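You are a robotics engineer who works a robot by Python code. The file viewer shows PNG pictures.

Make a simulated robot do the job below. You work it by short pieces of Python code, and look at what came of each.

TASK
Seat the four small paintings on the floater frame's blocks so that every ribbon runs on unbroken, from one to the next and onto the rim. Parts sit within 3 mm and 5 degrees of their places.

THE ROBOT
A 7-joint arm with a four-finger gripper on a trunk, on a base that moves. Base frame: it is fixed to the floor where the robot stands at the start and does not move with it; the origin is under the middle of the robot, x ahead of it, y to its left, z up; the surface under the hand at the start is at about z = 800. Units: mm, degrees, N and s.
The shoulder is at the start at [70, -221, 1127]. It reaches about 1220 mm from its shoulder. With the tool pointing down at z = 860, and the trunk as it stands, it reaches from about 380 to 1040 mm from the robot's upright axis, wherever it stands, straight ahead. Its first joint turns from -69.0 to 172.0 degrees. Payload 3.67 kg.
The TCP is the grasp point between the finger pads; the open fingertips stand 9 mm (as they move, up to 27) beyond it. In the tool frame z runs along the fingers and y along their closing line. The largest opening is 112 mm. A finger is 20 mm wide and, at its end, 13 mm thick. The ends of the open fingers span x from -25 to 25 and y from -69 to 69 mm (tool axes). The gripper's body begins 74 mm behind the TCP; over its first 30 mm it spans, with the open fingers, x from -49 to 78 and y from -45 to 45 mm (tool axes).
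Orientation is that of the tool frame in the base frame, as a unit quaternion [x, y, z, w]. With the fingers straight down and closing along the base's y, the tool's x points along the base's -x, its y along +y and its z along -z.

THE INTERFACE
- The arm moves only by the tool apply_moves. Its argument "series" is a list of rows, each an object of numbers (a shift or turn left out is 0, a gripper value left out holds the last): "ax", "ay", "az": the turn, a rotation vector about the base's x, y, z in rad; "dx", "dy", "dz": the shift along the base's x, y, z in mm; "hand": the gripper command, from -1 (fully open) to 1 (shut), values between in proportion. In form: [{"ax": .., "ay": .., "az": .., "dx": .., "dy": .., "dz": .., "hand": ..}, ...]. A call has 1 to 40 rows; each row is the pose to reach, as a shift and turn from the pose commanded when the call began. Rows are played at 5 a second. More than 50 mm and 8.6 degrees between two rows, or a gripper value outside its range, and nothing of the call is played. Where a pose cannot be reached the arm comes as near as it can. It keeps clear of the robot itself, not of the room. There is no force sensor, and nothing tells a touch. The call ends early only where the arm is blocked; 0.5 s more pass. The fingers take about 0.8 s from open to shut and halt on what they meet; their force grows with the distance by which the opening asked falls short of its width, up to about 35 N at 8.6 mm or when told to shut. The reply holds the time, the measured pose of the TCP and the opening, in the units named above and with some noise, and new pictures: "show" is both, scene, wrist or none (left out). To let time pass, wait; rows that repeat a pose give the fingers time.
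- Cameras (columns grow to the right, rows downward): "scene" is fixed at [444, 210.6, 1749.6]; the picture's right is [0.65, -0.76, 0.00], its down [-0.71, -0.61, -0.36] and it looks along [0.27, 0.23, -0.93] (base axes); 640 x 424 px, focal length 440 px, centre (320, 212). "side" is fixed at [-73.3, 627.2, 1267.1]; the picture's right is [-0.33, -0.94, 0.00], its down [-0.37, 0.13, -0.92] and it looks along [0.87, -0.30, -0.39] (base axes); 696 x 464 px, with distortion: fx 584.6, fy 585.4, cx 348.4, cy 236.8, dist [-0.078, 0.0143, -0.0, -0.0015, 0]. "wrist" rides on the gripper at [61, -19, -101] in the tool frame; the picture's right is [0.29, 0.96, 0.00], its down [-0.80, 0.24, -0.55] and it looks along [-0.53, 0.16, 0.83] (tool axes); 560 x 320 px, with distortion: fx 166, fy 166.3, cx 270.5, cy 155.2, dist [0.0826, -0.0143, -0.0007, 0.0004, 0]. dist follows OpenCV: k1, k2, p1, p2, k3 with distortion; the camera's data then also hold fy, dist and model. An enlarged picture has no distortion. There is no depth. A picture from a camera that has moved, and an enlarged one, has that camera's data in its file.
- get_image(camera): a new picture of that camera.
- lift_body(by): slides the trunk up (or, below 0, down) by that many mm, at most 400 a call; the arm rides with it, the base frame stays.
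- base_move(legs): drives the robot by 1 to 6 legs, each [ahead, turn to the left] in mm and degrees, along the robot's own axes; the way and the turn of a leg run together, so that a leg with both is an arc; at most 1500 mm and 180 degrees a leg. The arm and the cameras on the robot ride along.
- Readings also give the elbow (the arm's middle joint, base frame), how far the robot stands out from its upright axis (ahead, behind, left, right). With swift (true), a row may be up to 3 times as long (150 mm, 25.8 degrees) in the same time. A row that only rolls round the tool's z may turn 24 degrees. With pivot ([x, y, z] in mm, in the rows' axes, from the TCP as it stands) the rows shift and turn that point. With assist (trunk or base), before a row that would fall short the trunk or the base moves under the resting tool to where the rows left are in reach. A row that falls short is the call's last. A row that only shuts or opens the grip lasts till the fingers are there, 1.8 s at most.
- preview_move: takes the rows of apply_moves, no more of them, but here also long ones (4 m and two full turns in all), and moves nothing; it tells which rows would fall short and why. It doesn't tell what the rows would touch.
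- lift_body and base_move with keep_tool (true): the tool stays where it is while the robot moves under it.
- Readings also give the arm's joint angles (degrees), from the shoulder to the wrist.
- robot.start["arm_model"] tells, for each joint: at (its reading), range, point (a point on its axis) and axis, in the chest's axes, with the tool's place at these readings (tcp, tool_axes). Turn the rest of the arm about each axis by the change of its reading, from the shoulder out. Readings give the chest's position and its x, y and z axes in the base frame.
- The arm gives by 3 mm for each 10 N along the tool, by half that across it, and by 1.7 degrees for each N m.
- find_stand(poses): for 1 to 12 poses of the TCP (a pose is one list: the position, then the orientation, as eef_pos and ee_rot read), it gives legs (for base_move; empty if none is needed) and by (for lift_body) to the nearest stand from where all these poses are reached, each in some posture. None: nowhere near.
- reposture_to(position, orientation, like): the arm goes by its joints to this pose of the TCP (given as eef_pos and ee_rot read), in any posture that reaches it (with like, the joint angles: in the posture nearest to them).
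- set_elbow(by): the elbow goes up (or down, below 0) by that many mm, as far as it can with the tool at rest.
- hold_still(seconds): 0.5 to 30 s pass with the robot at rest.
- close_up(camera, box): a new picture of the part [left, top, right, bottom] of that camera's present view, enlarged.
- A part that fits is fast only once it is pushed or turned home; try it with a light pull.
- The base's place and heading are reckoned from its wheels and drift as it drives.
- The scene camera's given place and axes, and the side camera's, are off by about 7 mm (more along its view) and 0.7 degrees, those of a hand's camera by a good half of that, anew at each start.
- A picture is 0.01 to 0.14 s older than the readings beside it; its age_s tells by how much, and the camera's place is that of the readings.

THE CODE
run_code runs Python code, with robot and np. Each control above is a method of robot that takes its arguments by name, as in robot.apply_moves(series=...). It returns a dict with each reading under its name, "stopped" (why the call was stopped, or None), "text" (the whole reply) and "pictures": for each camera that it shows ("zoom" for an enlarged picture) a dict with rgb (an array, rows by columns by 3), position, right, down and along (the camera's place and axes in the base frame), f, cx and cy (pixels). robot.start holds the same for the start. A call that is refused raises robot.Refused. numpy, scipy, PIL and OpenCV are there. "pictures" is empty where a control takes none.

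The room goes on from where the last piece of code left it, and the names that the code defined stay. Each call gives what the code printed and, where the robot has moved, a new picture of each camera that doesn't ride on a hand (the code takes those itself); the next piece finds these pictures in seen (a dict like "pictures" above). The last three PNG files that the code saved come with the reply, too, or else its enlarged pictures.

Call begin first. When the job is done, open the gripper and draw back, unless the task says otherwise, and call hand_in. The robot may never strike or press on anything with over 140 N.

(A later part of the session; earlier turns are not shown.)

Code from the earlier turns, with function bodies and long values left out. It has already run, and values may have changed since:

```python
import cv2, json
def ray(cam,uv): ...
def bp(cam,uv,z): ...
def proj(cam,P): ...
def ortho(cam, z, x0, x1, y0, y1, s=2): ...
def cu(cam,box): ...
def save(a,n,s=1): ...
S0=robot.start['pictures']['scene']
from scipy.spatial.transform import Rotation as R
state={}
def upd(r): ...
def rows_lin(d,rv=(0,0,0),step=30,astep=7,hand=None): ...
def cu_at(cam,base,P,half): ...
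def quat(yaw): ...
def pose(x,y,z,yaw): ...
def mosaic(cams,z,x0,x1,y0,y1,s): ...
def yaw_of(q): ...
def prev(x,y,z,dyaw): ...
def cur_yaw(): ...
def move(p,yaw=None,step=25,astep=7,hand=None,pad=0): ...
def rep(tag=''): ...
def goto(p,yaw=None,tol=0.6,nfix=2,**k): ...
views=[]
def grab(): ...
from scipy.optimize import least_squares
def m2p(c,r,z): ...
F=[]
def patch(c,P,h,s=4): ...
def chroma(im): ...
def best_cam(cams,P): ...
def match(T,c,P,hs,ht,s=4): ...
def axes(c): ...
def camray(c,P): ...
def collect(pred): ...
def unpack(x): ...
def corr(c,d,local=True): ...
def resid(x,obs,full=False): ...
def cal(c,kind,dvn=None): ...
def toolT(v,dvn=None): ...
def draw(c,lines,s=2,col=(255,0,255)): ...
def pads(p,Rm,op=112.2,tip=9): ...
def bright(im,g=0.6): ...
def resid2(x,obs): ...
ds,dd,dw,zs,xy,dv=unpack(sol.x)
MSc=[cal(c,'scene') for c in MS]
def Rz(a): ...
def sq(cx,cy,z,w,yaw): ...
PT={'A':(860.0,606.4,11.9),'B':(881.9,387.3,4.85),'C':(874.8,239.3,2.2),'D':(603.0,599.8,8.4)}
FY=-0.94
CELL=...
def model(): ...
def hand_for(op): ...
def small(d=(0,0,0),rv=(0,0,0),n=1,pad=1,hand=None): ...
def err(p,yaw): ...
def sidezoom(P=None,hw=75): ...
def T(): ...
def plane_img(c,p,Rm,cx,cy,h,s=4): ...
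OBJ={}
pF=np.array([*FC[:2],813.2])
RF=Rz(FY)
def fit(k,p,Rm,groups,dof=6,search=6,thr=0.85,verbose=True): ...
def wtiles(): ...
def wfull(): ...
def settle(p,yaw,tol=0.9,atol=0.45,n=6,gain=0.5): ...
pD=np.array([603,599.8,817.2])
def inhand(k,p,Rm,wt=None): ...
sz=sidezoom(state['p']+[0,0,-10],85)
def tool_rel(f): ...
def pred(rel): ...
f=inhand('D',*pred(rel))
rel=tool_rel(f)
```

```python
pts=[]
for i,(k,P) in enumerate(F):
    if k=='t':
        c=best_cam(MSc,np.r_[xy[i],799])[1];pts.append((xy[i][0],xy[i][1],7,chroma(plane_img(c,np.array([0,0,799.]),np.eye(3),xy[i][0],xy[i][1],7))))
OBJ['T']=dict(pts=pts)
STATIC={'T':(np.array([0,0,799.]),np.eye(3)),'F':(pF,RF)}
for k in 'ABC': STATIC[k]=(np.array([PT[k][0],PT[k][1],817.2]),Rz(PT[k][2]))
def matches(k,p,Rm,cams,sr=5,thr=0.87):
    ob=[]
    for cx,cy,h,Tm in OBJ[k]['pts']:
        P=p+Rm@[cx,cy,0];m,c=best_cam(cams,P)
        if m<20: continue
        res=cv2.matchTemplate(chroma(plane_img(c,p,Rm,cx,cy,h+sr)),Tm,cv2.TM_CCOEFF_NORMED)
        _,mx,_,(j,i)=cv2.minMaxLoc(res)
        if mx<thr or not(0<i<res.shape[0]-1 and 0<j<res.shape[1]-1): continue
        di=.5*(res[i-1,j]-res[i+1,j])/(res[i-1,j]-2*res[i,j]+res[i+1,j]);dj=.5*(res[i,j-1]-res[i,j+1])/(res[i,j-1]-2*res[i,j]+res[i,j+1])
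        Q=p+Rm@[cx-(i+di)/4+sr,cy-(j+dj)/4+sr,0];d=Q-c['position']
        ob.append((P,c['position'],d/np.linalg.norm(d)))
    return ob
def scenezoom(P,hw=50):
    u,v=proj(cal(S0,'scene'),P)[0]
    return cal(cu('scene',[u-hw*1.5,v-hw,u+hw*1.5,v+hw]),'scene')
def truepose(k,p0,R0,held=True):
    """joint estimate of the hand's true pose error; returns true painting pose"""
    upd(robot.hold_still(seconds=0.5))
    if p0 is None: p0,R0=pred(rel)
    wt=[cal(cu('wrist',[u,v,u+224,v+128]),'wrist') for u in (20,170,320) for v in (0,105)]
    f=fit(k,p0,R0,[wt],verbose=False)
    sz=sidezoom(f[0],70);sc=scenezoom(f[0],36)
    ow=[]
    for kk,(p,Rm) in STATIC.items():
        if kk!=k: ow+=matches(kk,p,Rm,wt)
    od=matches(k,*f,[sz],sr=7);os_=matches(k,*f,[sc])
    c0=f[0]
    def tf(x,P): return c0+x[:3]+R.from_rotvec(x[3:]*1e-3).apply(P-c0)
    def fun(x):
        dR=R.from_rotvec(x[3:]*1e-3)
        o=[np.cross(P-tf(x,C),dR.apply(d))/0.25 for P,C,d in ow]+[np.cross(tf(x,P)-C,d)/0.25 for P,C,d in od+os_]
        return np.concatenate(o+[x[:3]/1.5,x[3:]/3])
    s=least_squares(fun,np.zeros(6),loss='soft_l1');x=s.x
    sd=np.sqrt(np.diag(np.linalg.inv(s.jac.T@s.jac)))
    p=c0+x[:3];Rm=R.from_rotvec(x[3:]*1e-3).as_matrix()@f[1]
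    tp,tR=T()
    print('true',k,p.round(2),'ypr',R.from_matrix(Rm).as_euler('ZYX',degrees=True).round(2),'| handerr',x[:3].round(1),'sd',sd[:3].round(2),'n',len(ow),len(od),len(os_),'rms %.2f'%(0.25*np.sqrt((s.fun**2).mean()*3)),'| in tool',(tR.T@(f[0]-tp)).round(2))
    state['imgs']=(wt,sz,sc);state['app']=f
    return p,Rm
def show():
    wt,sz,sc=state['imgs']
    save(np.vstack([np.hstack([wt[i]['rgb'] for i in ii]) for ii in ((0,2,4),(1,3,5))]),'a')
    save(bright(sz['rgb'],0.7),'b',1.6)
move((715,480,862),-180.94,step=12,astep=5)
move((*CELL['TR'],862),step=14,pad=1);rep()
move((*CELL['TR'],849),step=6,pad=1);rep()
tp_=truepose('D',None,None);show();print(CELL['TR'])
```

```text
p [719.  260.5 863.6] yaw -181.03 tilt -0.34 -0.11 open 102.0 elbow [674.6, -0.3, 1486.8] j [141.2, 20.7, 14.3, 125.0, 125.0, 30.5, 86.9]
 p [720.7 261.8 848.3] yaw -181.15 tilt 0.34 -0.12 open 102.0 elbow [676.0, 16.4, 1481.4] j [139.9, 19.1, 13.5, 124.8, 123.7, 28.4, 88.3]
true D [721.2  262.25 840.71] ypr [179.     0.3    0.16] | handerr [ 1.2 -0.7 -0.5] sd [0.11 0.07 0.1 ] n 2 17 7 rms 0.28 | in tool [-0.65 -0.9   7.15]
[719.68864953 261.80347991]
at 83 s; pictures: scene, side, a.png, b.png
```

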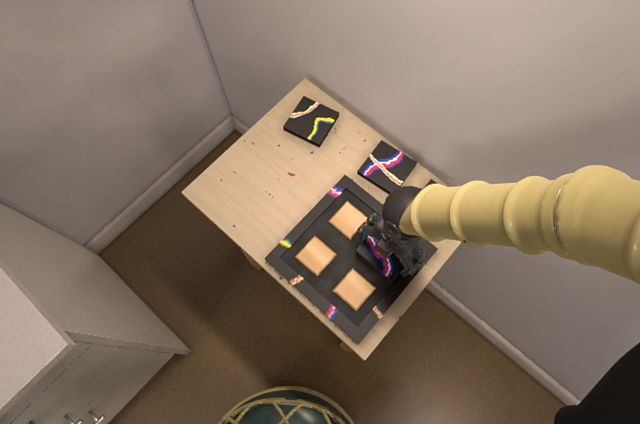

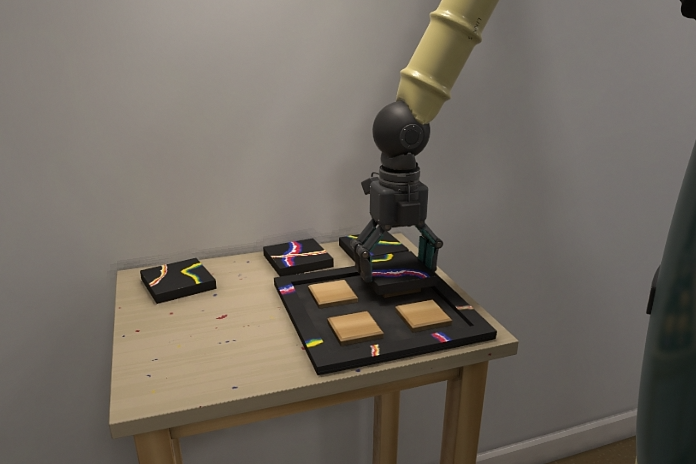

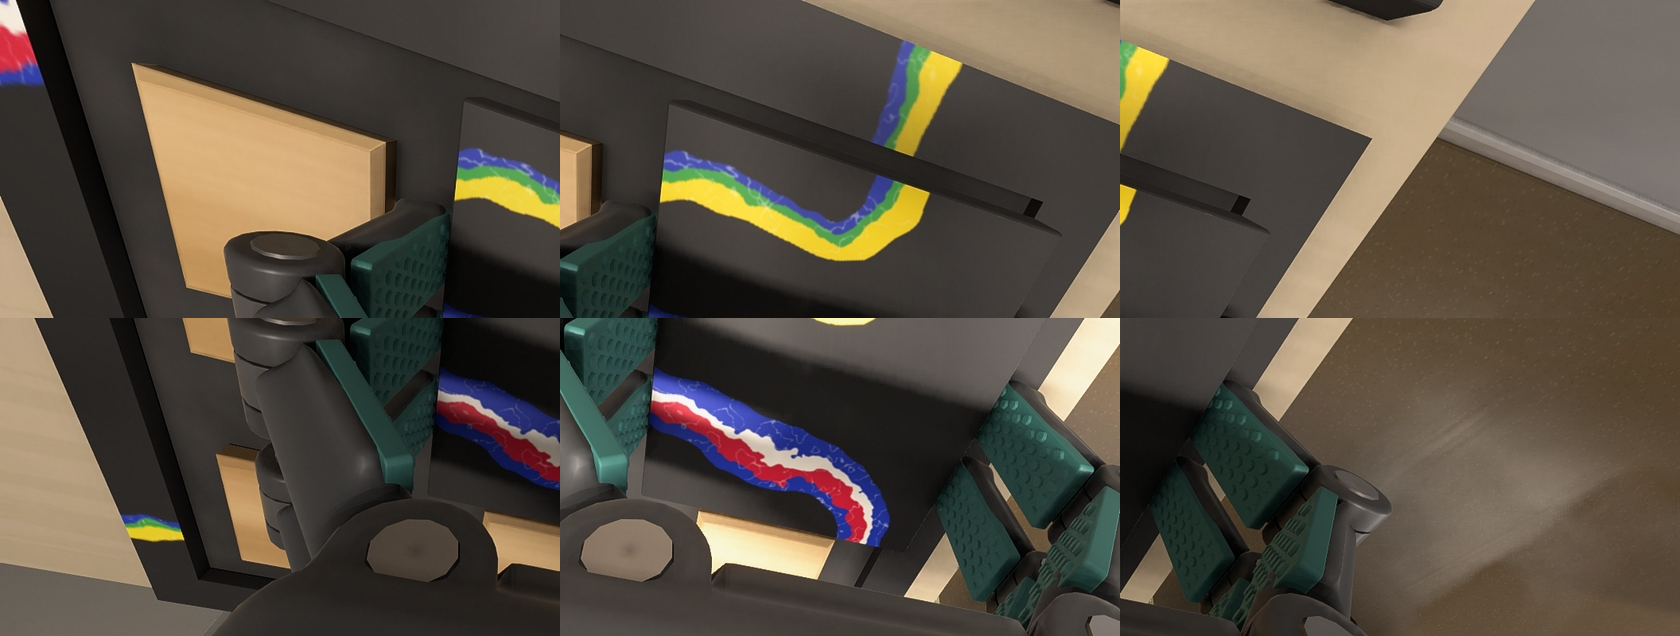

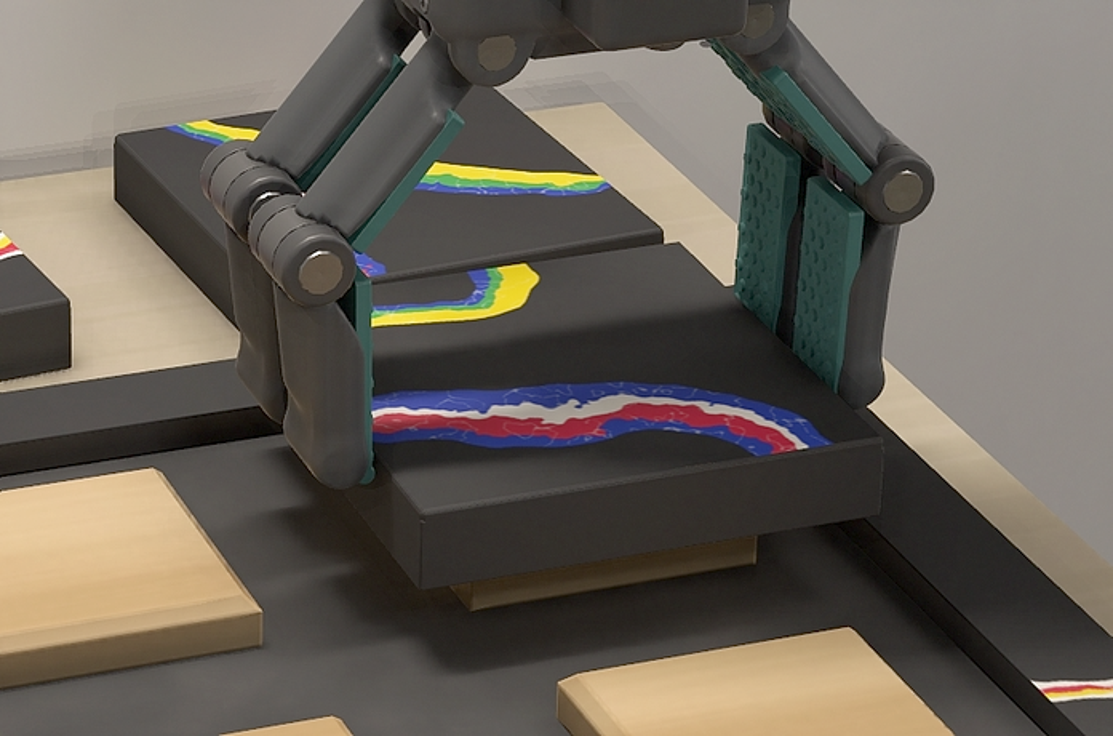

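```python
wt,sz,sc=state['imgs']
print([w['position'].round(1) for w in wt]);rep()
for i in range(3):
    upd(robot.hold_still(seconds=0.7));rep()
rel=tool_rel(state['app'])
tp_=truepose('D',None,None)
print([w['position'].round(1) for w in state['imgs'][0]]);
save(bright(state['imgs'][1]['rgb'],0.7),'b',1.6)
```

```text
[array([780. , 281. , 955.7]), array([780. , 281. , 955.7]), array([780. , 281. , 955.7]), array([780. , 281. , 955.7]), array([780. , 281. , 955.7]), array([780. , 281. , 955.7])]
 p [720.6 262.  848.4] yaw -181.03 tilt 0.34 -0.12 open 102.0 elbow [672.8, 14.5, 1485.9] j [139.9, 19.1, 13.5, 124.8, 123.7, 28.4, 88.3]
 p [720.7 262.1 848.4] yaw -181.03 tilt 0.34 -0.12 open 102.0 elbow [672.8, 14.5, 1485.9] j [139.9, 19.1, 13.5, 124.8, 123.7, 28.4, 88.3]
 p [720.6 262.  848.4] yaw -181.03 tilt 0.34 -0.12 open 102.0 elbow [672.8, 14.5, 1485.9] j [139.9, 19.2, 13.5, 124.8, 123.7, 28.4, 88.3]
 p [720.6 262.1 848.4] yaw -181.03 tilt 0.34 -0.12 open 102.0 elbow [672.8, 14.5, 1485.9] j [139.9, 19.2, 13.5, 124.8, 123.7, 28.4, 88.3]
true D [721.19 262.28 840.77] ypr [178.97   0.32   0.17] | handerr [ 1.2 -0.7 -0.5] sd [0.11 0.07 0.09] n 2 17 7 rms 0.25 | in tool [-0.73 -0.82  7.13]
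[array([780. , 281. , 955.7]), array([780. , 281. , 955.7]), array([780. , 281. , 955.7]), array([780. , 281. , 955.7]), array([780. , 281. , 955.7]), array([780. , 281. , 955.7])]
at 85 s; pictures: scene, side, b.png
```

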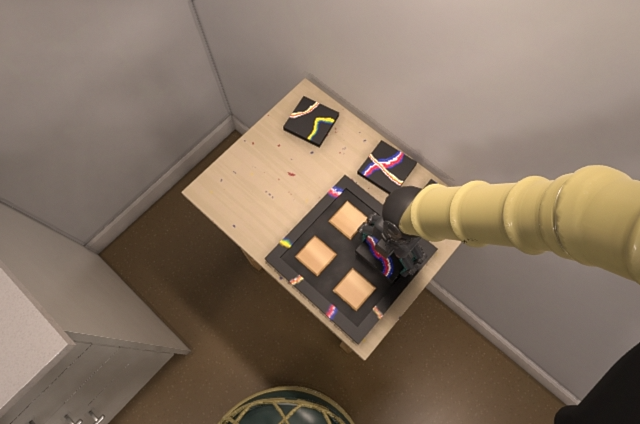

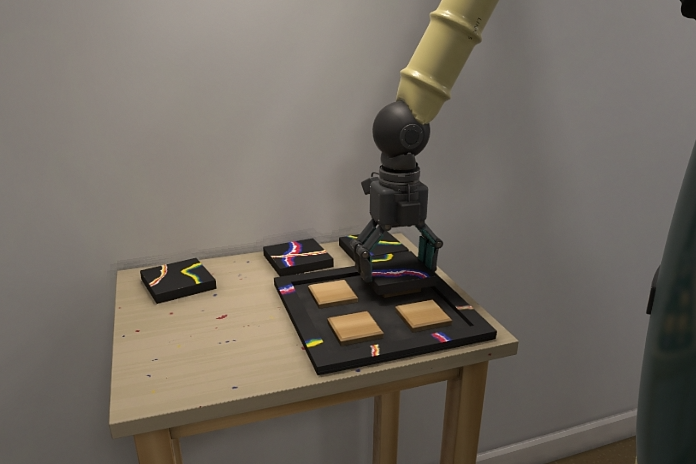

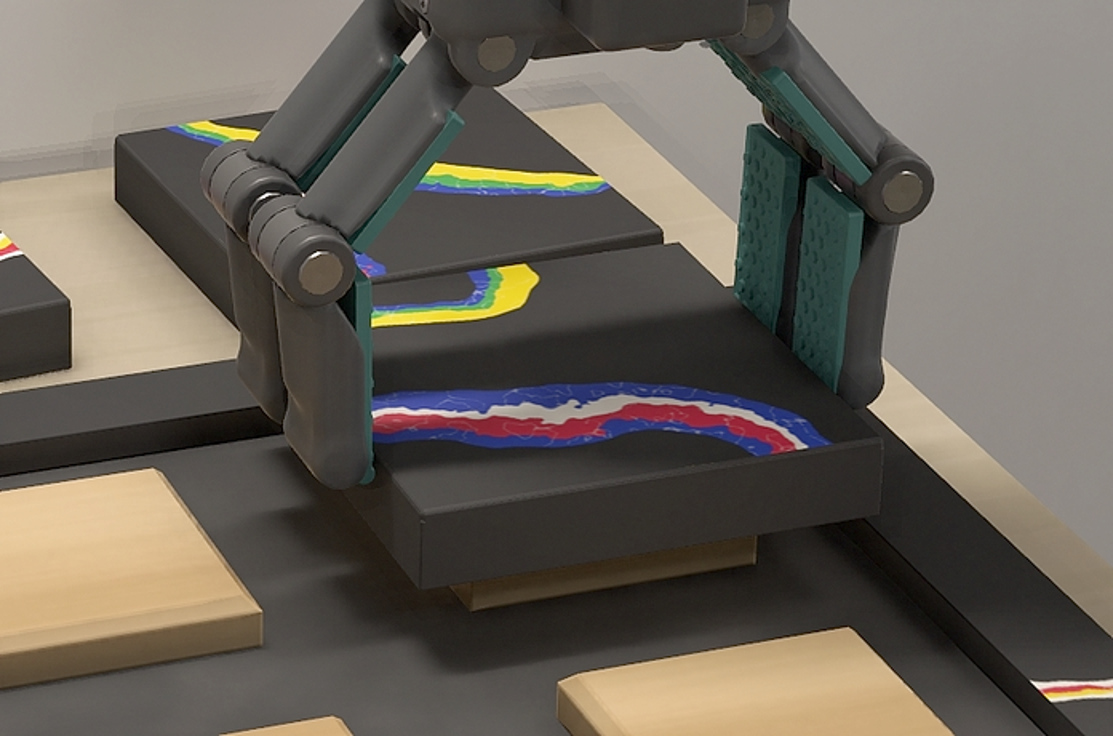

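```python
for n,v in enumerate(views):
    Rm=R.from_quat(v['q']).as_matrix();c=v['tiles'][0]
    print(n,(Rm.T@(c['position']-v['p'])).round(1),(Rm.T@c['along']).round(4),(Rm.T@c['right']).round(4),dv[n].round(1))
c=robot.get_image(camera='wrist')['pictures']['wrist'];tp,tR=T();print((tR.T@(c['position']-tp)).round(1),(tR.T@c['along']).round(4),(tR.T@c['right']).round(4))
```

```text
0 [ 62.3 -17.6 -99.9] [-0.5281  0.1621  0.8336] [ 0.2916  0.9566 -0.0014] [ 0.  -0.1  1.3 -0.7 -2.1 -1.4]
1 [  60.9  -17.4 -101.4] [-0.5311  0.1613  0.8318] [ 0.2895  0.9572 -0.0007] [-0.1  0.  -0.2  0.5  0.2 -0.4]
2 [  61.1  -18.5 -102.6] [-0.5296  0.1606  0.8329] [0.2914 0.9566 0.0009] [-0.1  0.3 -0.6  0.3  0.8 -0.8]
3 [  61.3  -18.5 -101.4] [-0.5314  0.1594  0.832 ] [0.2876 0.9578 0.0001] [-0.2  0.1  0.3  0.1  0.6 -0.1]
4 [  62.2  -18.6 -102.7] [-0.5306  0.1589  0.8326] [0.2878 0.9576 0.0006] [ 0.2 -0.8 -0.8 -0.7  0.2 -0. ]
5 [ 62.9 -20.  -99.3] [-0.5311  0.1603  0.8321] [ 0.2884  0.9575 -0.0004] [ 0.1 -0.   0.9 -0.6 -0.5  0. ]
6 [  59.8  -18.4 -101.8] [-0.5281  0.1588  0.8342] [ 0.2866  0.9581 -0.001 ] [ 0.3  0.  -0.6  0.1 -0.7  0.7]
7 [  61.3  -16.9 -100.8] [-0.5308  0.1578  0.8326] [0.2876 0.9578 0.0018] [ 0.   0.4  0.5 -0.6 -0.4 -0.1]
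8 [  60.1  -17.1 -101.5] [-0.5299  0.1599  0.8329] [ 0.2879  0.9577 -0.0006] [-0.   0.2 -0.3  0.6  0.1  0.1]
9 [  61.4  -17.9 -100.9] [-0.5309  0.1589  0.8324] [0.2871 0.958  0.0002] [-0.2 -0.1 -0.3 -0.1  0.6  1.8]
[  59.7  -18.9 -102.1] [-0.5313  0.1607  0.8318] [ 0.2877  0.9578 -0.0013]
at 85 s; pictures: none, as the robot has not moved
```

```python
def toward(tp_,cell,ztop,yaw,gain=0.8,n=3):
    p,Rm=tp_
    d=np.r_[(CELL[cell]-p[:2])*gain,ztop-p[2]]
    rv=(R.from_euler('z',yaw,degrees=True)*R.from_matrix(Rm).inv()).as_rotvec()*0.6
    small(d,rv,n=n);rep('cmd %s'%d.round(1))
toward(tp_,'TR',835.5,FY+180)
tp_=truepose('D',None,None)
save(bright(state['imgs'][1]['rgb'],0.7),'b',1.6)
```

```text
cmd [-1.2 -0.4 -5.3] p [718.8 261.7 843.5] yaw -181.03 tilt 0.34 -0.12 open 102.0 elbow [675.6, 20.4, 1480.8] j [139.4, 18.6, 13.2, 125.0, 123.2, 27.5, 88.9]
true D [719.   261.48 834.68] ypr [178.97   0.36   0.1 ] | handerr [ 0.2 -0.5 -0.9] sd [0.11 0.07 0.1 ] n 2 17 7 rms 0.24 | in tool [-0.19 -0.47  8.08]
at 87 s; pictures: scene, side, b.png
```

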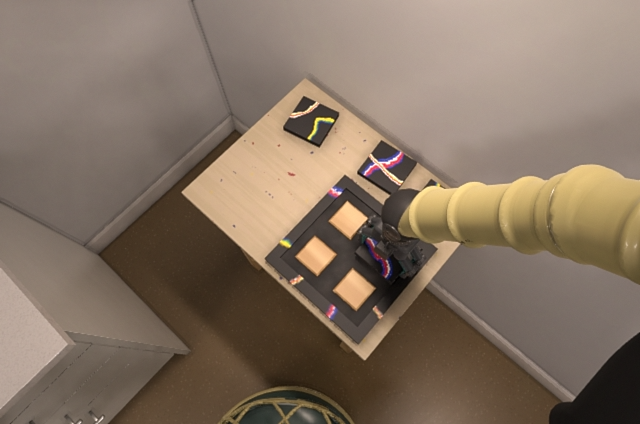

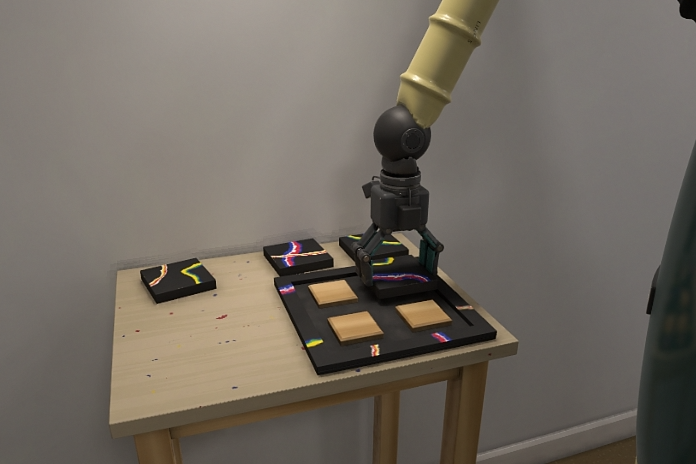

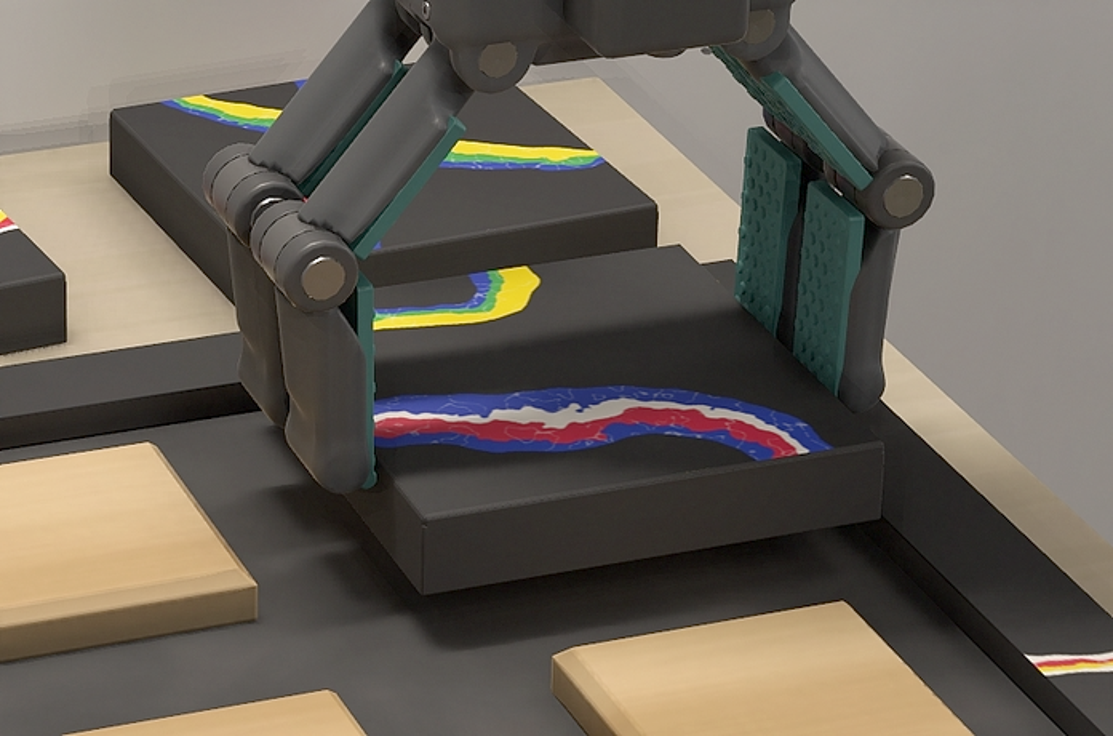

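```python
toward(tp_,'TR',828.5,FY+180,gain=0.5)
tp_=truepose('D',None,None)
if tp_[0][2]<830:
    toward(tp_,'TR',823.2,FY+180,gain=0.3)
    tp_=truepose('D',None,None)
save(bright(state['imgs'][1]['rgb'],0.7),'b',1.6)
```

```text
cmd [ 0.3  0.2 -6.2] p [719.2 261.2 836.9] yaw -181.03 tilt -0.46 -0.11 open 102.0 elbow [681.5, 24.4, 1475.8] j [138.6, 19.2, 13.4, 124.6, 123.2, 27.6, 88.4]
true D [719.69 261.33 828.83] ypr [179.02  -0.35   0.01] | handerr [-0.6  0.7 -0.4] sd [0.1  0.07 0.09] n 2 17 7 rms 0.24 | in tool [1.23 0.42 7.8 ]
cmd [-0.   0.1 -5.6] p [719.  262.4 832.3] yaw -181.03 tilt -0.12 -0.11 open 102.0 elbow [683.9, 28.6, 1471.4] j [138.0, 18.5, 13.1, 124.5, 122.8, 26.7, 89.1]
true D [719.27 262.42 823.18] ypr [178.99  -0.02   0.04] | handerr [-0.6 -0.8  0.1] sd [0.12 0.07 0.1 ] n 2 17 7 rms 0.31 | in tool [ 0.74 -0.86  9.25]
at 90 s; pictures: scene, side, b.png
```

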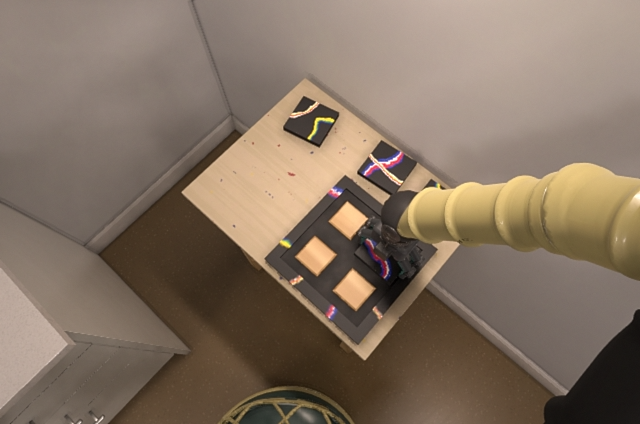

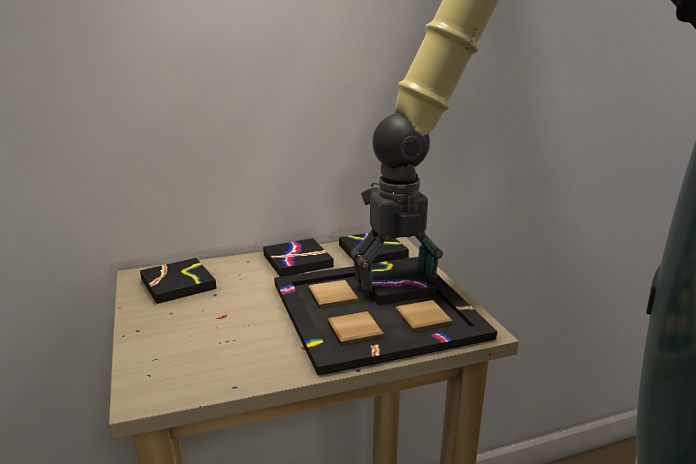

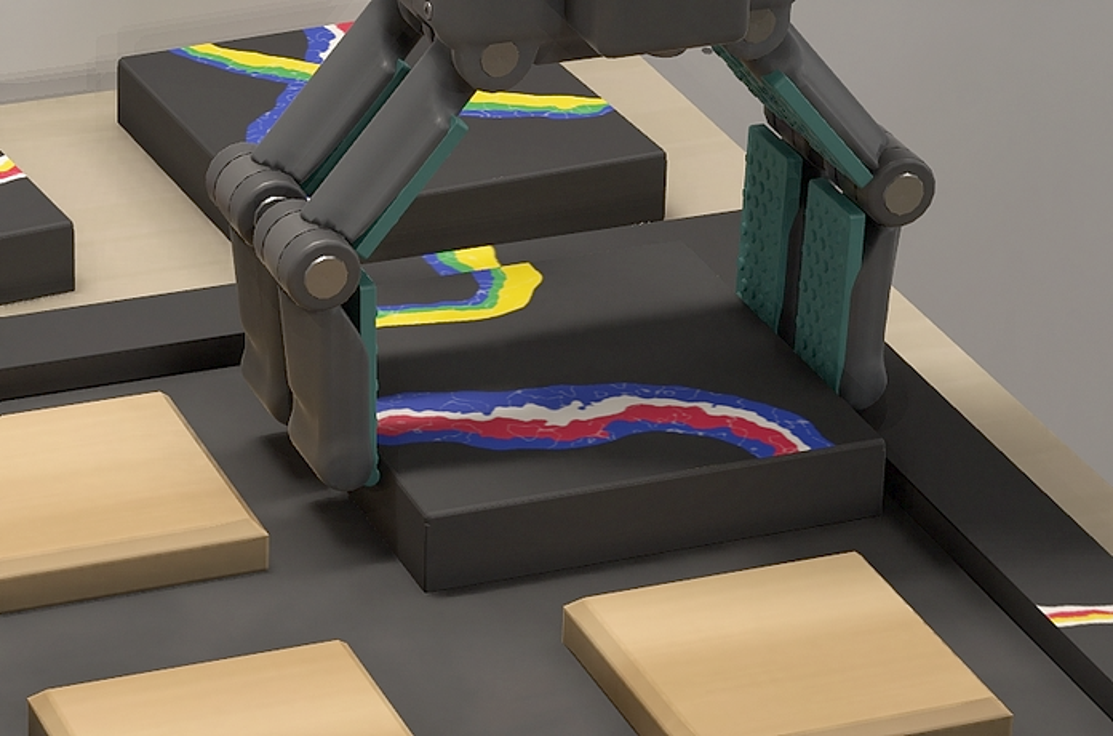

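```python
small(hand=-1,pad=3);small((0,0,45),n=4);rep()
tp_=truepose('D',*tp_);STATIC['D']=tp_
Sc=cal(S0,'scene');print('baseboard',bp(Sc,[(236,130),(430,290),(540,378)],0).round())
move((740,300,900),-90,step=20)
move((800,260,900),2.2,step=20);rep()
print(prev(874.8,239.3,825,0))
save(bright(state['imgs'][1]['rgb'],0.7),'b',1.6)
```

```text
p [717.9 262.6 875.7] yaw -180.92 tilt -0.12 -0.11 open 112.0 elbow [668.6, -9.8, 1490.4] j [142.3, 21.4, 15.0, 125.1, 125.3, 32.1, 86.7]
true D [719.37 262.46 823.2 ] ypr [179.03   0.    -0.04] | handerr [0.  0.2 0.1] sd [0.08 0.05 0.08] n 3 20 13 rms 0.24 | in tool [ 1.66  0.44 52.45]
baseboard [[ 963. 1178.    0.]
 [ 951.   83.    0.]
 [ 954. -420.    0.]]
 p [801.4 258.9 899.1] yaw 2.52 tilt 0.34 0.01 open 112.0 elbow [764.6, -169.3, 1330.6] j [128.0, 47.6, 40.2, 116.0, 105.9, 62.6, -92.9]
every row is in reach
at 99 s; pictures: scene, side, b.png
```

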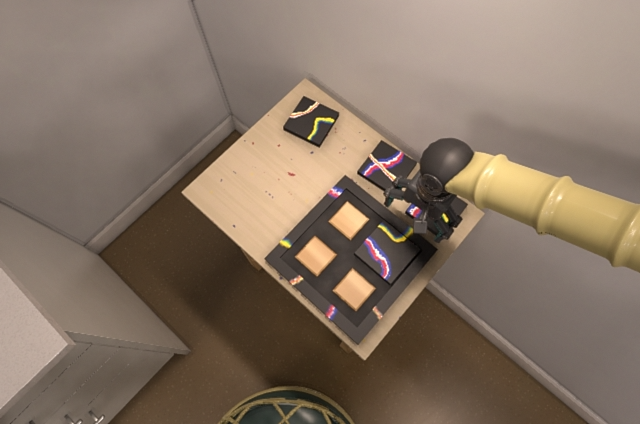

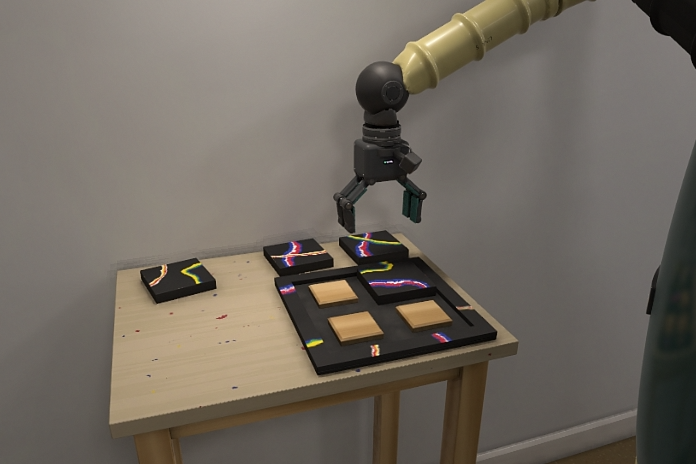

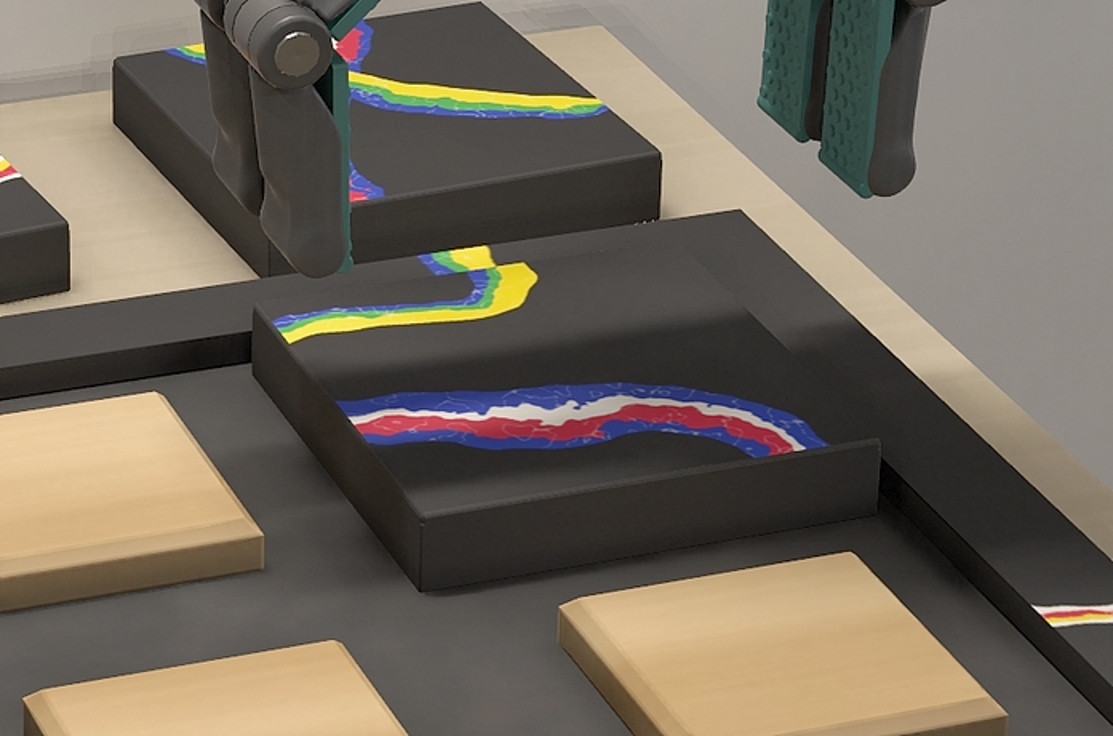

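```python
def approach(k,z=824.2):
    x,y,a=PT[k]
    move((x,y,870),a,step=15,pad=1);rep()
    move((x,y,836),a,step=8,pad=1);settle((x,y,836),a,tol=1.2,atol=0.6,n=3)
    move((x,y,z),a,step=4,pad=1);settle((x,y,z),a,tol=1.0,atol=0.6,n=5)
    f=truepose(k,*STATIC[k]);return f
f=approach('C');show()
```

```text
p [873.2 241.5 870. ] yaw 1.95 tilt -0.11 -0.12 open 112.0 elbow [773.3, -176.6, 1307.2] j [124.6, 49.1, 39.0, 108.2, 105.4, 62.2, -100.4]
settled 2 p [873.9 238.5 836.3] yaw 2.41 tilt -0.23 -0.00 open 112.0 elbow [777.5, -167.8, 1294.4] j [122.0, 48.7, 38.2, 107.8, 103.5, 59.6, -100.2]
settled 4 p [875.5 240.2 823.9] yaw 2.18 tilt -0.23 0.22 open 112.0 elbow [782.6, -164.6, 1286.8] j [120.9, 48.5, 38.0, 107.5, 102.8, 58.5, -99.7]
true C [874.86 239.32 817.2 ] ypr [ 2.14 -0.06 -0.11] | handerr [ 1.  -1.1 -0.8] sd [0.1  0.05 0.08] n 12 23 9 rms 0.31 | in tool [1.67 0.18 5.91]
at 108 s; pictures: scene, side, a.png, b.png
```

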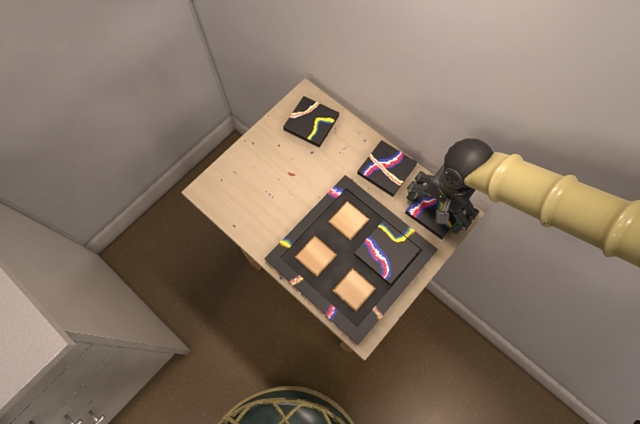

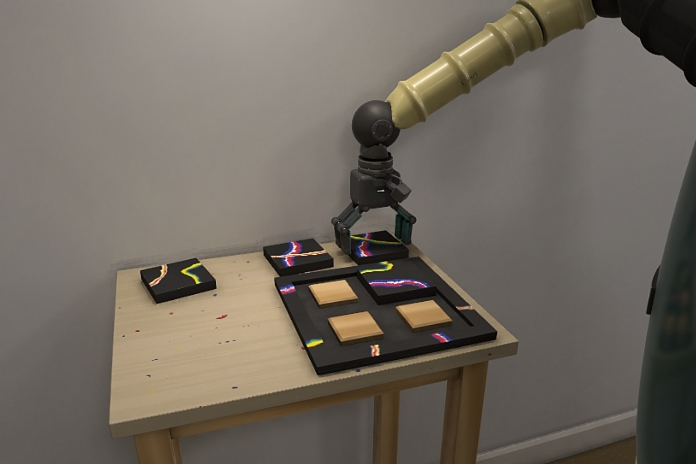

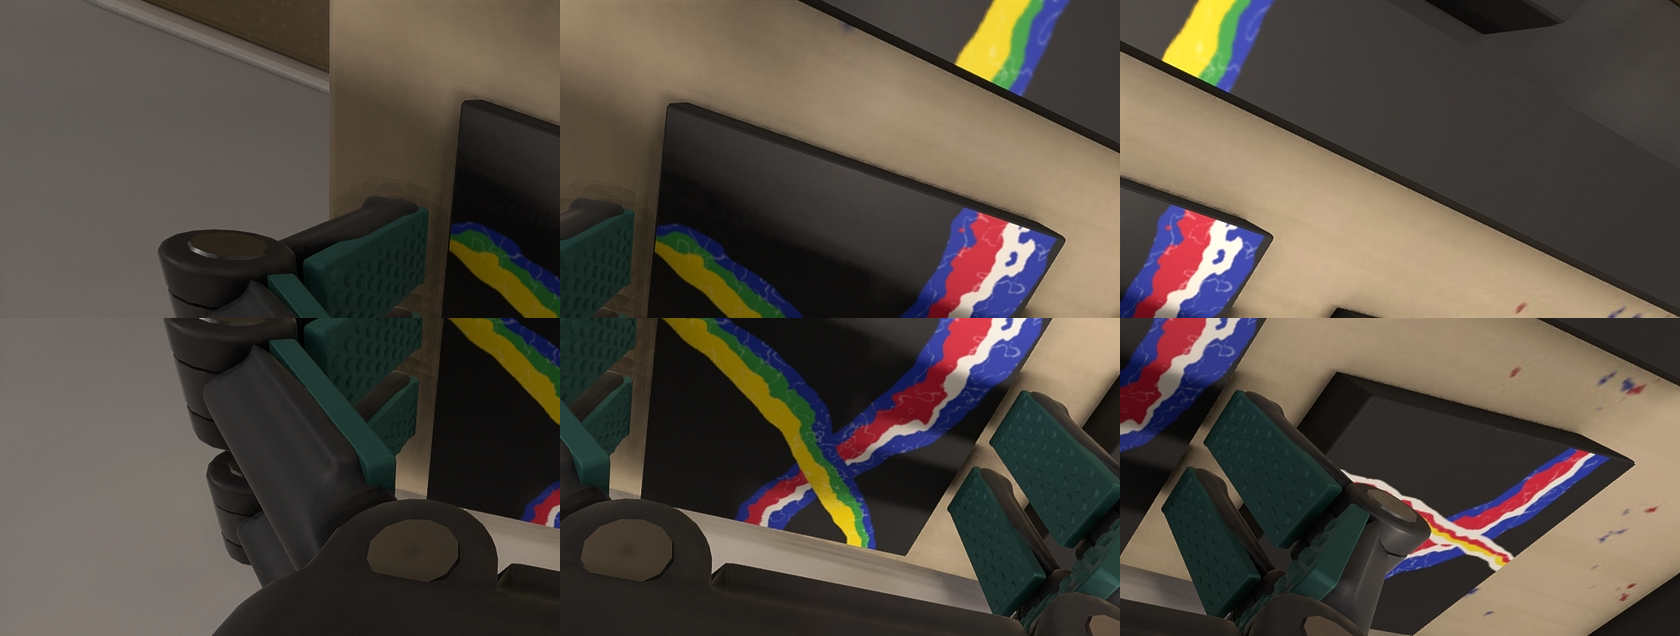

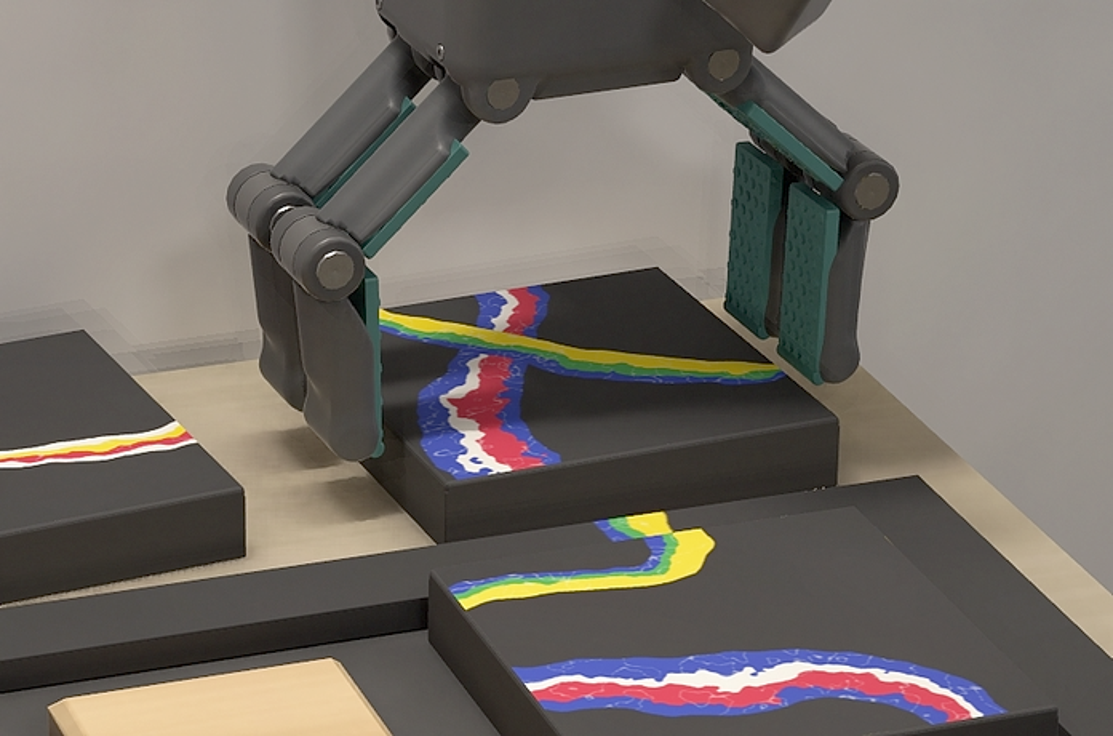

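```python
def pick(k):
    global rel
    small(hand=hand_for(104),pad=2);small(hand=hand_for(95),pad=3);rep('closed')
    assert 99<state['r']['opening']<104
    p0,R0=STATIC.pop(k);rel=tool_rel((p0,R0))
    small((0,0,14),n=3)
    f=truepose(k,None,None);rel=tool_rel(f);print('rel',rel[0].round(1))
    assert f[0][2]>827
pick('C')
move((870,239.3,868),step=8)
move((760,300,868),step=14)
move((*CELL['TL'],866),-90.94,step=12,astep=5,pad=1);rep()
move((*CELL['TL'],848),step=6,pad=1);rep()
tp_=truepose('C',None,None);show();print(CELL['TL'])
```

```text
closed p [874.1 239.4 823.5] yaw 2.18 tilt -0.23 0.22 open 102.1 elbow [782.5, -166.0, 1287.8] j [121.0, 48.6, 38.1, 107.6, 102.9, 58.5, -99.8]
true C [875.42 237.87 831.27] ypr [ 2.11 -0.01 -0.29] | handerr [ 2.5 -1.2 -0.2] sd [0.1  0.05 0.08] n 14 22 9 rms 0.17 | in tool [ 2.02 -0.19  7.41]
rel [-0.4 -1.5  7.6]
 p [723.1 372.4 865.9] yaw -90.49 tilt -0.00 -0.16 open 102.1 elbow [740.0, 3.0, 1396.4] j [127.9, 26.6, 35.7, 114.3, 114.0, 48.4, 8.7]
 p [720.5 373.2 846.1] yaw -90.97 tilt -0.08 -0.08 open 102.1 elbow [746.7, 13.9, 1384.9] j [126.6, 25.9, 34.9, 114.4, 112.6, 46.8, 10.2]
true C [720.93 371.34 839.81] ypr [-91.06  -0.02  -0.67] | handerr [-0.8  0.6 -0.6] sd [0.12 0.08 0.13] n 24 6 6 rms 0.37 | in tool [-2.57  1.14  5.63]
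[721.49652009 371.98864953]
at 121 s; pictures: scene, side, a.png, b.png
```

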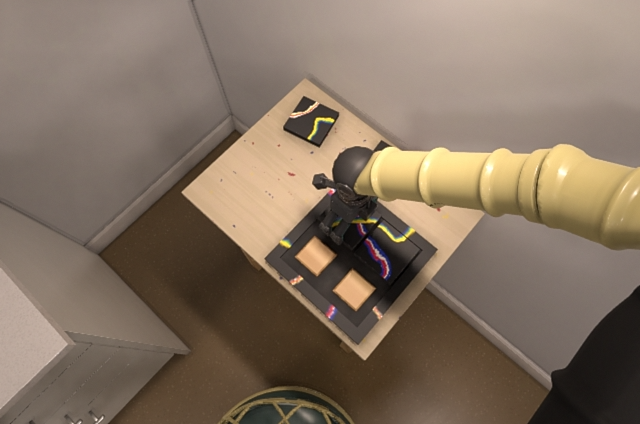

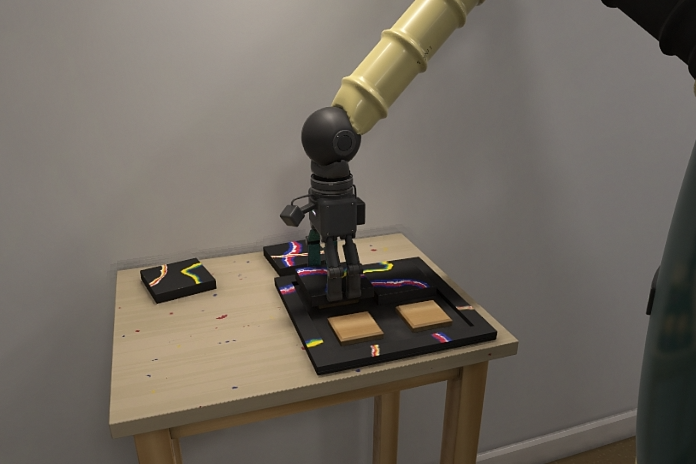

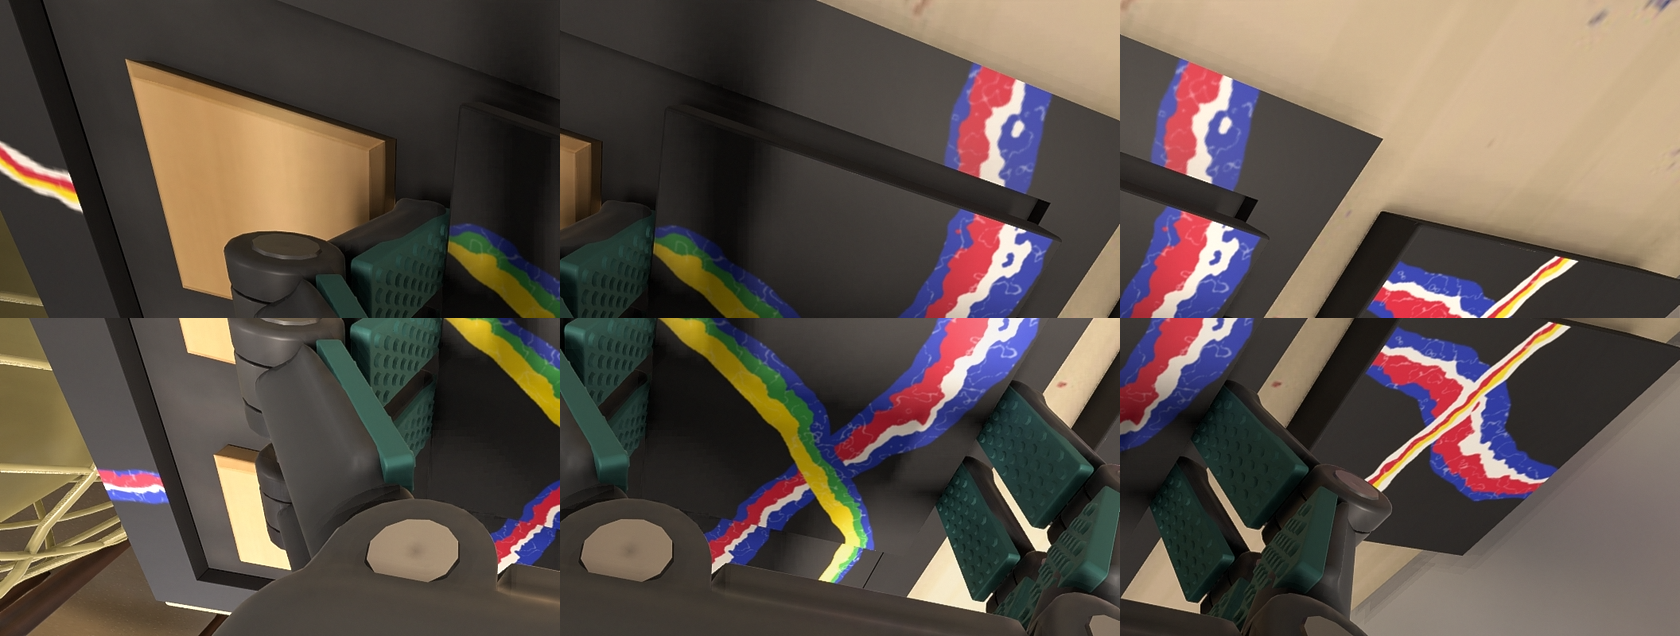

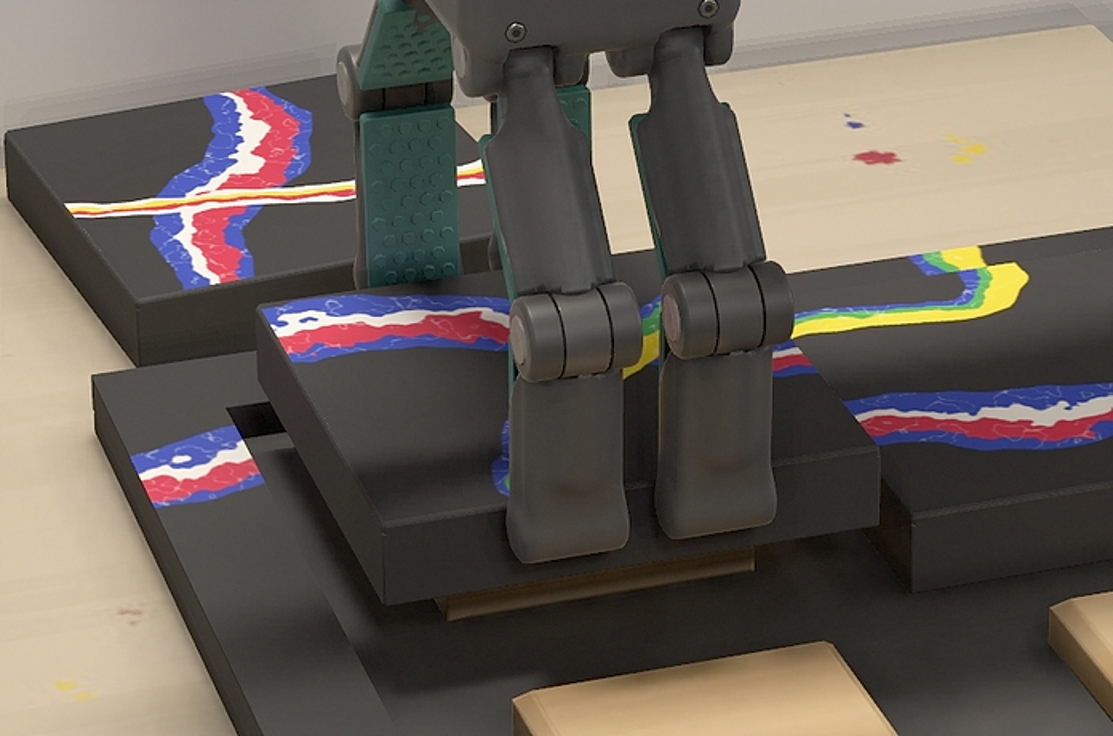

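```python
toward(tp_,'TL',835,FY-90,gain=0.6)
tp_=truepose('C',None,None)
if np.linalg.norm(tp_[0][:2]-CELL['TL'])<1.8:
    toward(tp_,'TL',828.5,FY-90,gain=0.5)
    tp_=truepose('C',None,None)
    if tp_[0][2]<830:
        toward(tp_,'TL',823.4,FY-90,gain=0.3)
        tp_=truepose('C',None,None)
save(bright(state['imgs'][1]['rgb'],0.7),'b',1.6)
```

```text
cmd [ 0.3  0.4 -4.8] p [719.6 372.2 841.2] yaw -91.14 tilt -0.24 0.25 open 102.1 elbow [744.0, 19.6, 1388.6] j [126.6, 25.0, 34.1, 114.4, 112.6, 46.1, 10.6]
true C [720.34 371.06 834.79] ypr [-91.05  -0.22  -0.33] | handerr [ 0.7 -0.7 -1. ] sd [0.12 0.08 0.13] n 25 6 5 rms 0.51 | in tool [-0.21 -0.38  5.29]
cmd [ 0.6  0.5 -6.3] p [721.6 371.9 834.9] yaw -91.13 tilt -0.08 0.57 open 102.1 elbow [743.6, 24.3, 1387.4] j [126.2, 24.7, 33.7, 114.3, 111.6, 45.1, 11.3]
true C [721.31 372.17 827.88] ypr [-91.08   0.    -0.1 ] | handerr [ 0.7 -0.1 -0.2] sd [0.13 0.09 0.14] n 23 6 4 rms 0.31 | in tool [ 0.34 -0.82  6.97]
cmd [ 0.1 -0.1 -4.5] p [719.7 373.5 830.4] yaw -91.13 tilt -0.08 0.57 open 102.1 elbow [746.5, 24.9, 1385.0] j [125.9, 24.6, 33.6, 114.3, 111.3, 44.8, 11.5]
true C [721.14 372.   824.02] ypr [-91.08   0.08  -0.09] | handerr [ 0.4 -1.5 -1.4] sd [0.16 0.08 0.14] n 22 6 4 rms 0.35 | in tool [-0.06  1.02  5.14]
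at 126 s; pictures: scene, side, b.png
```

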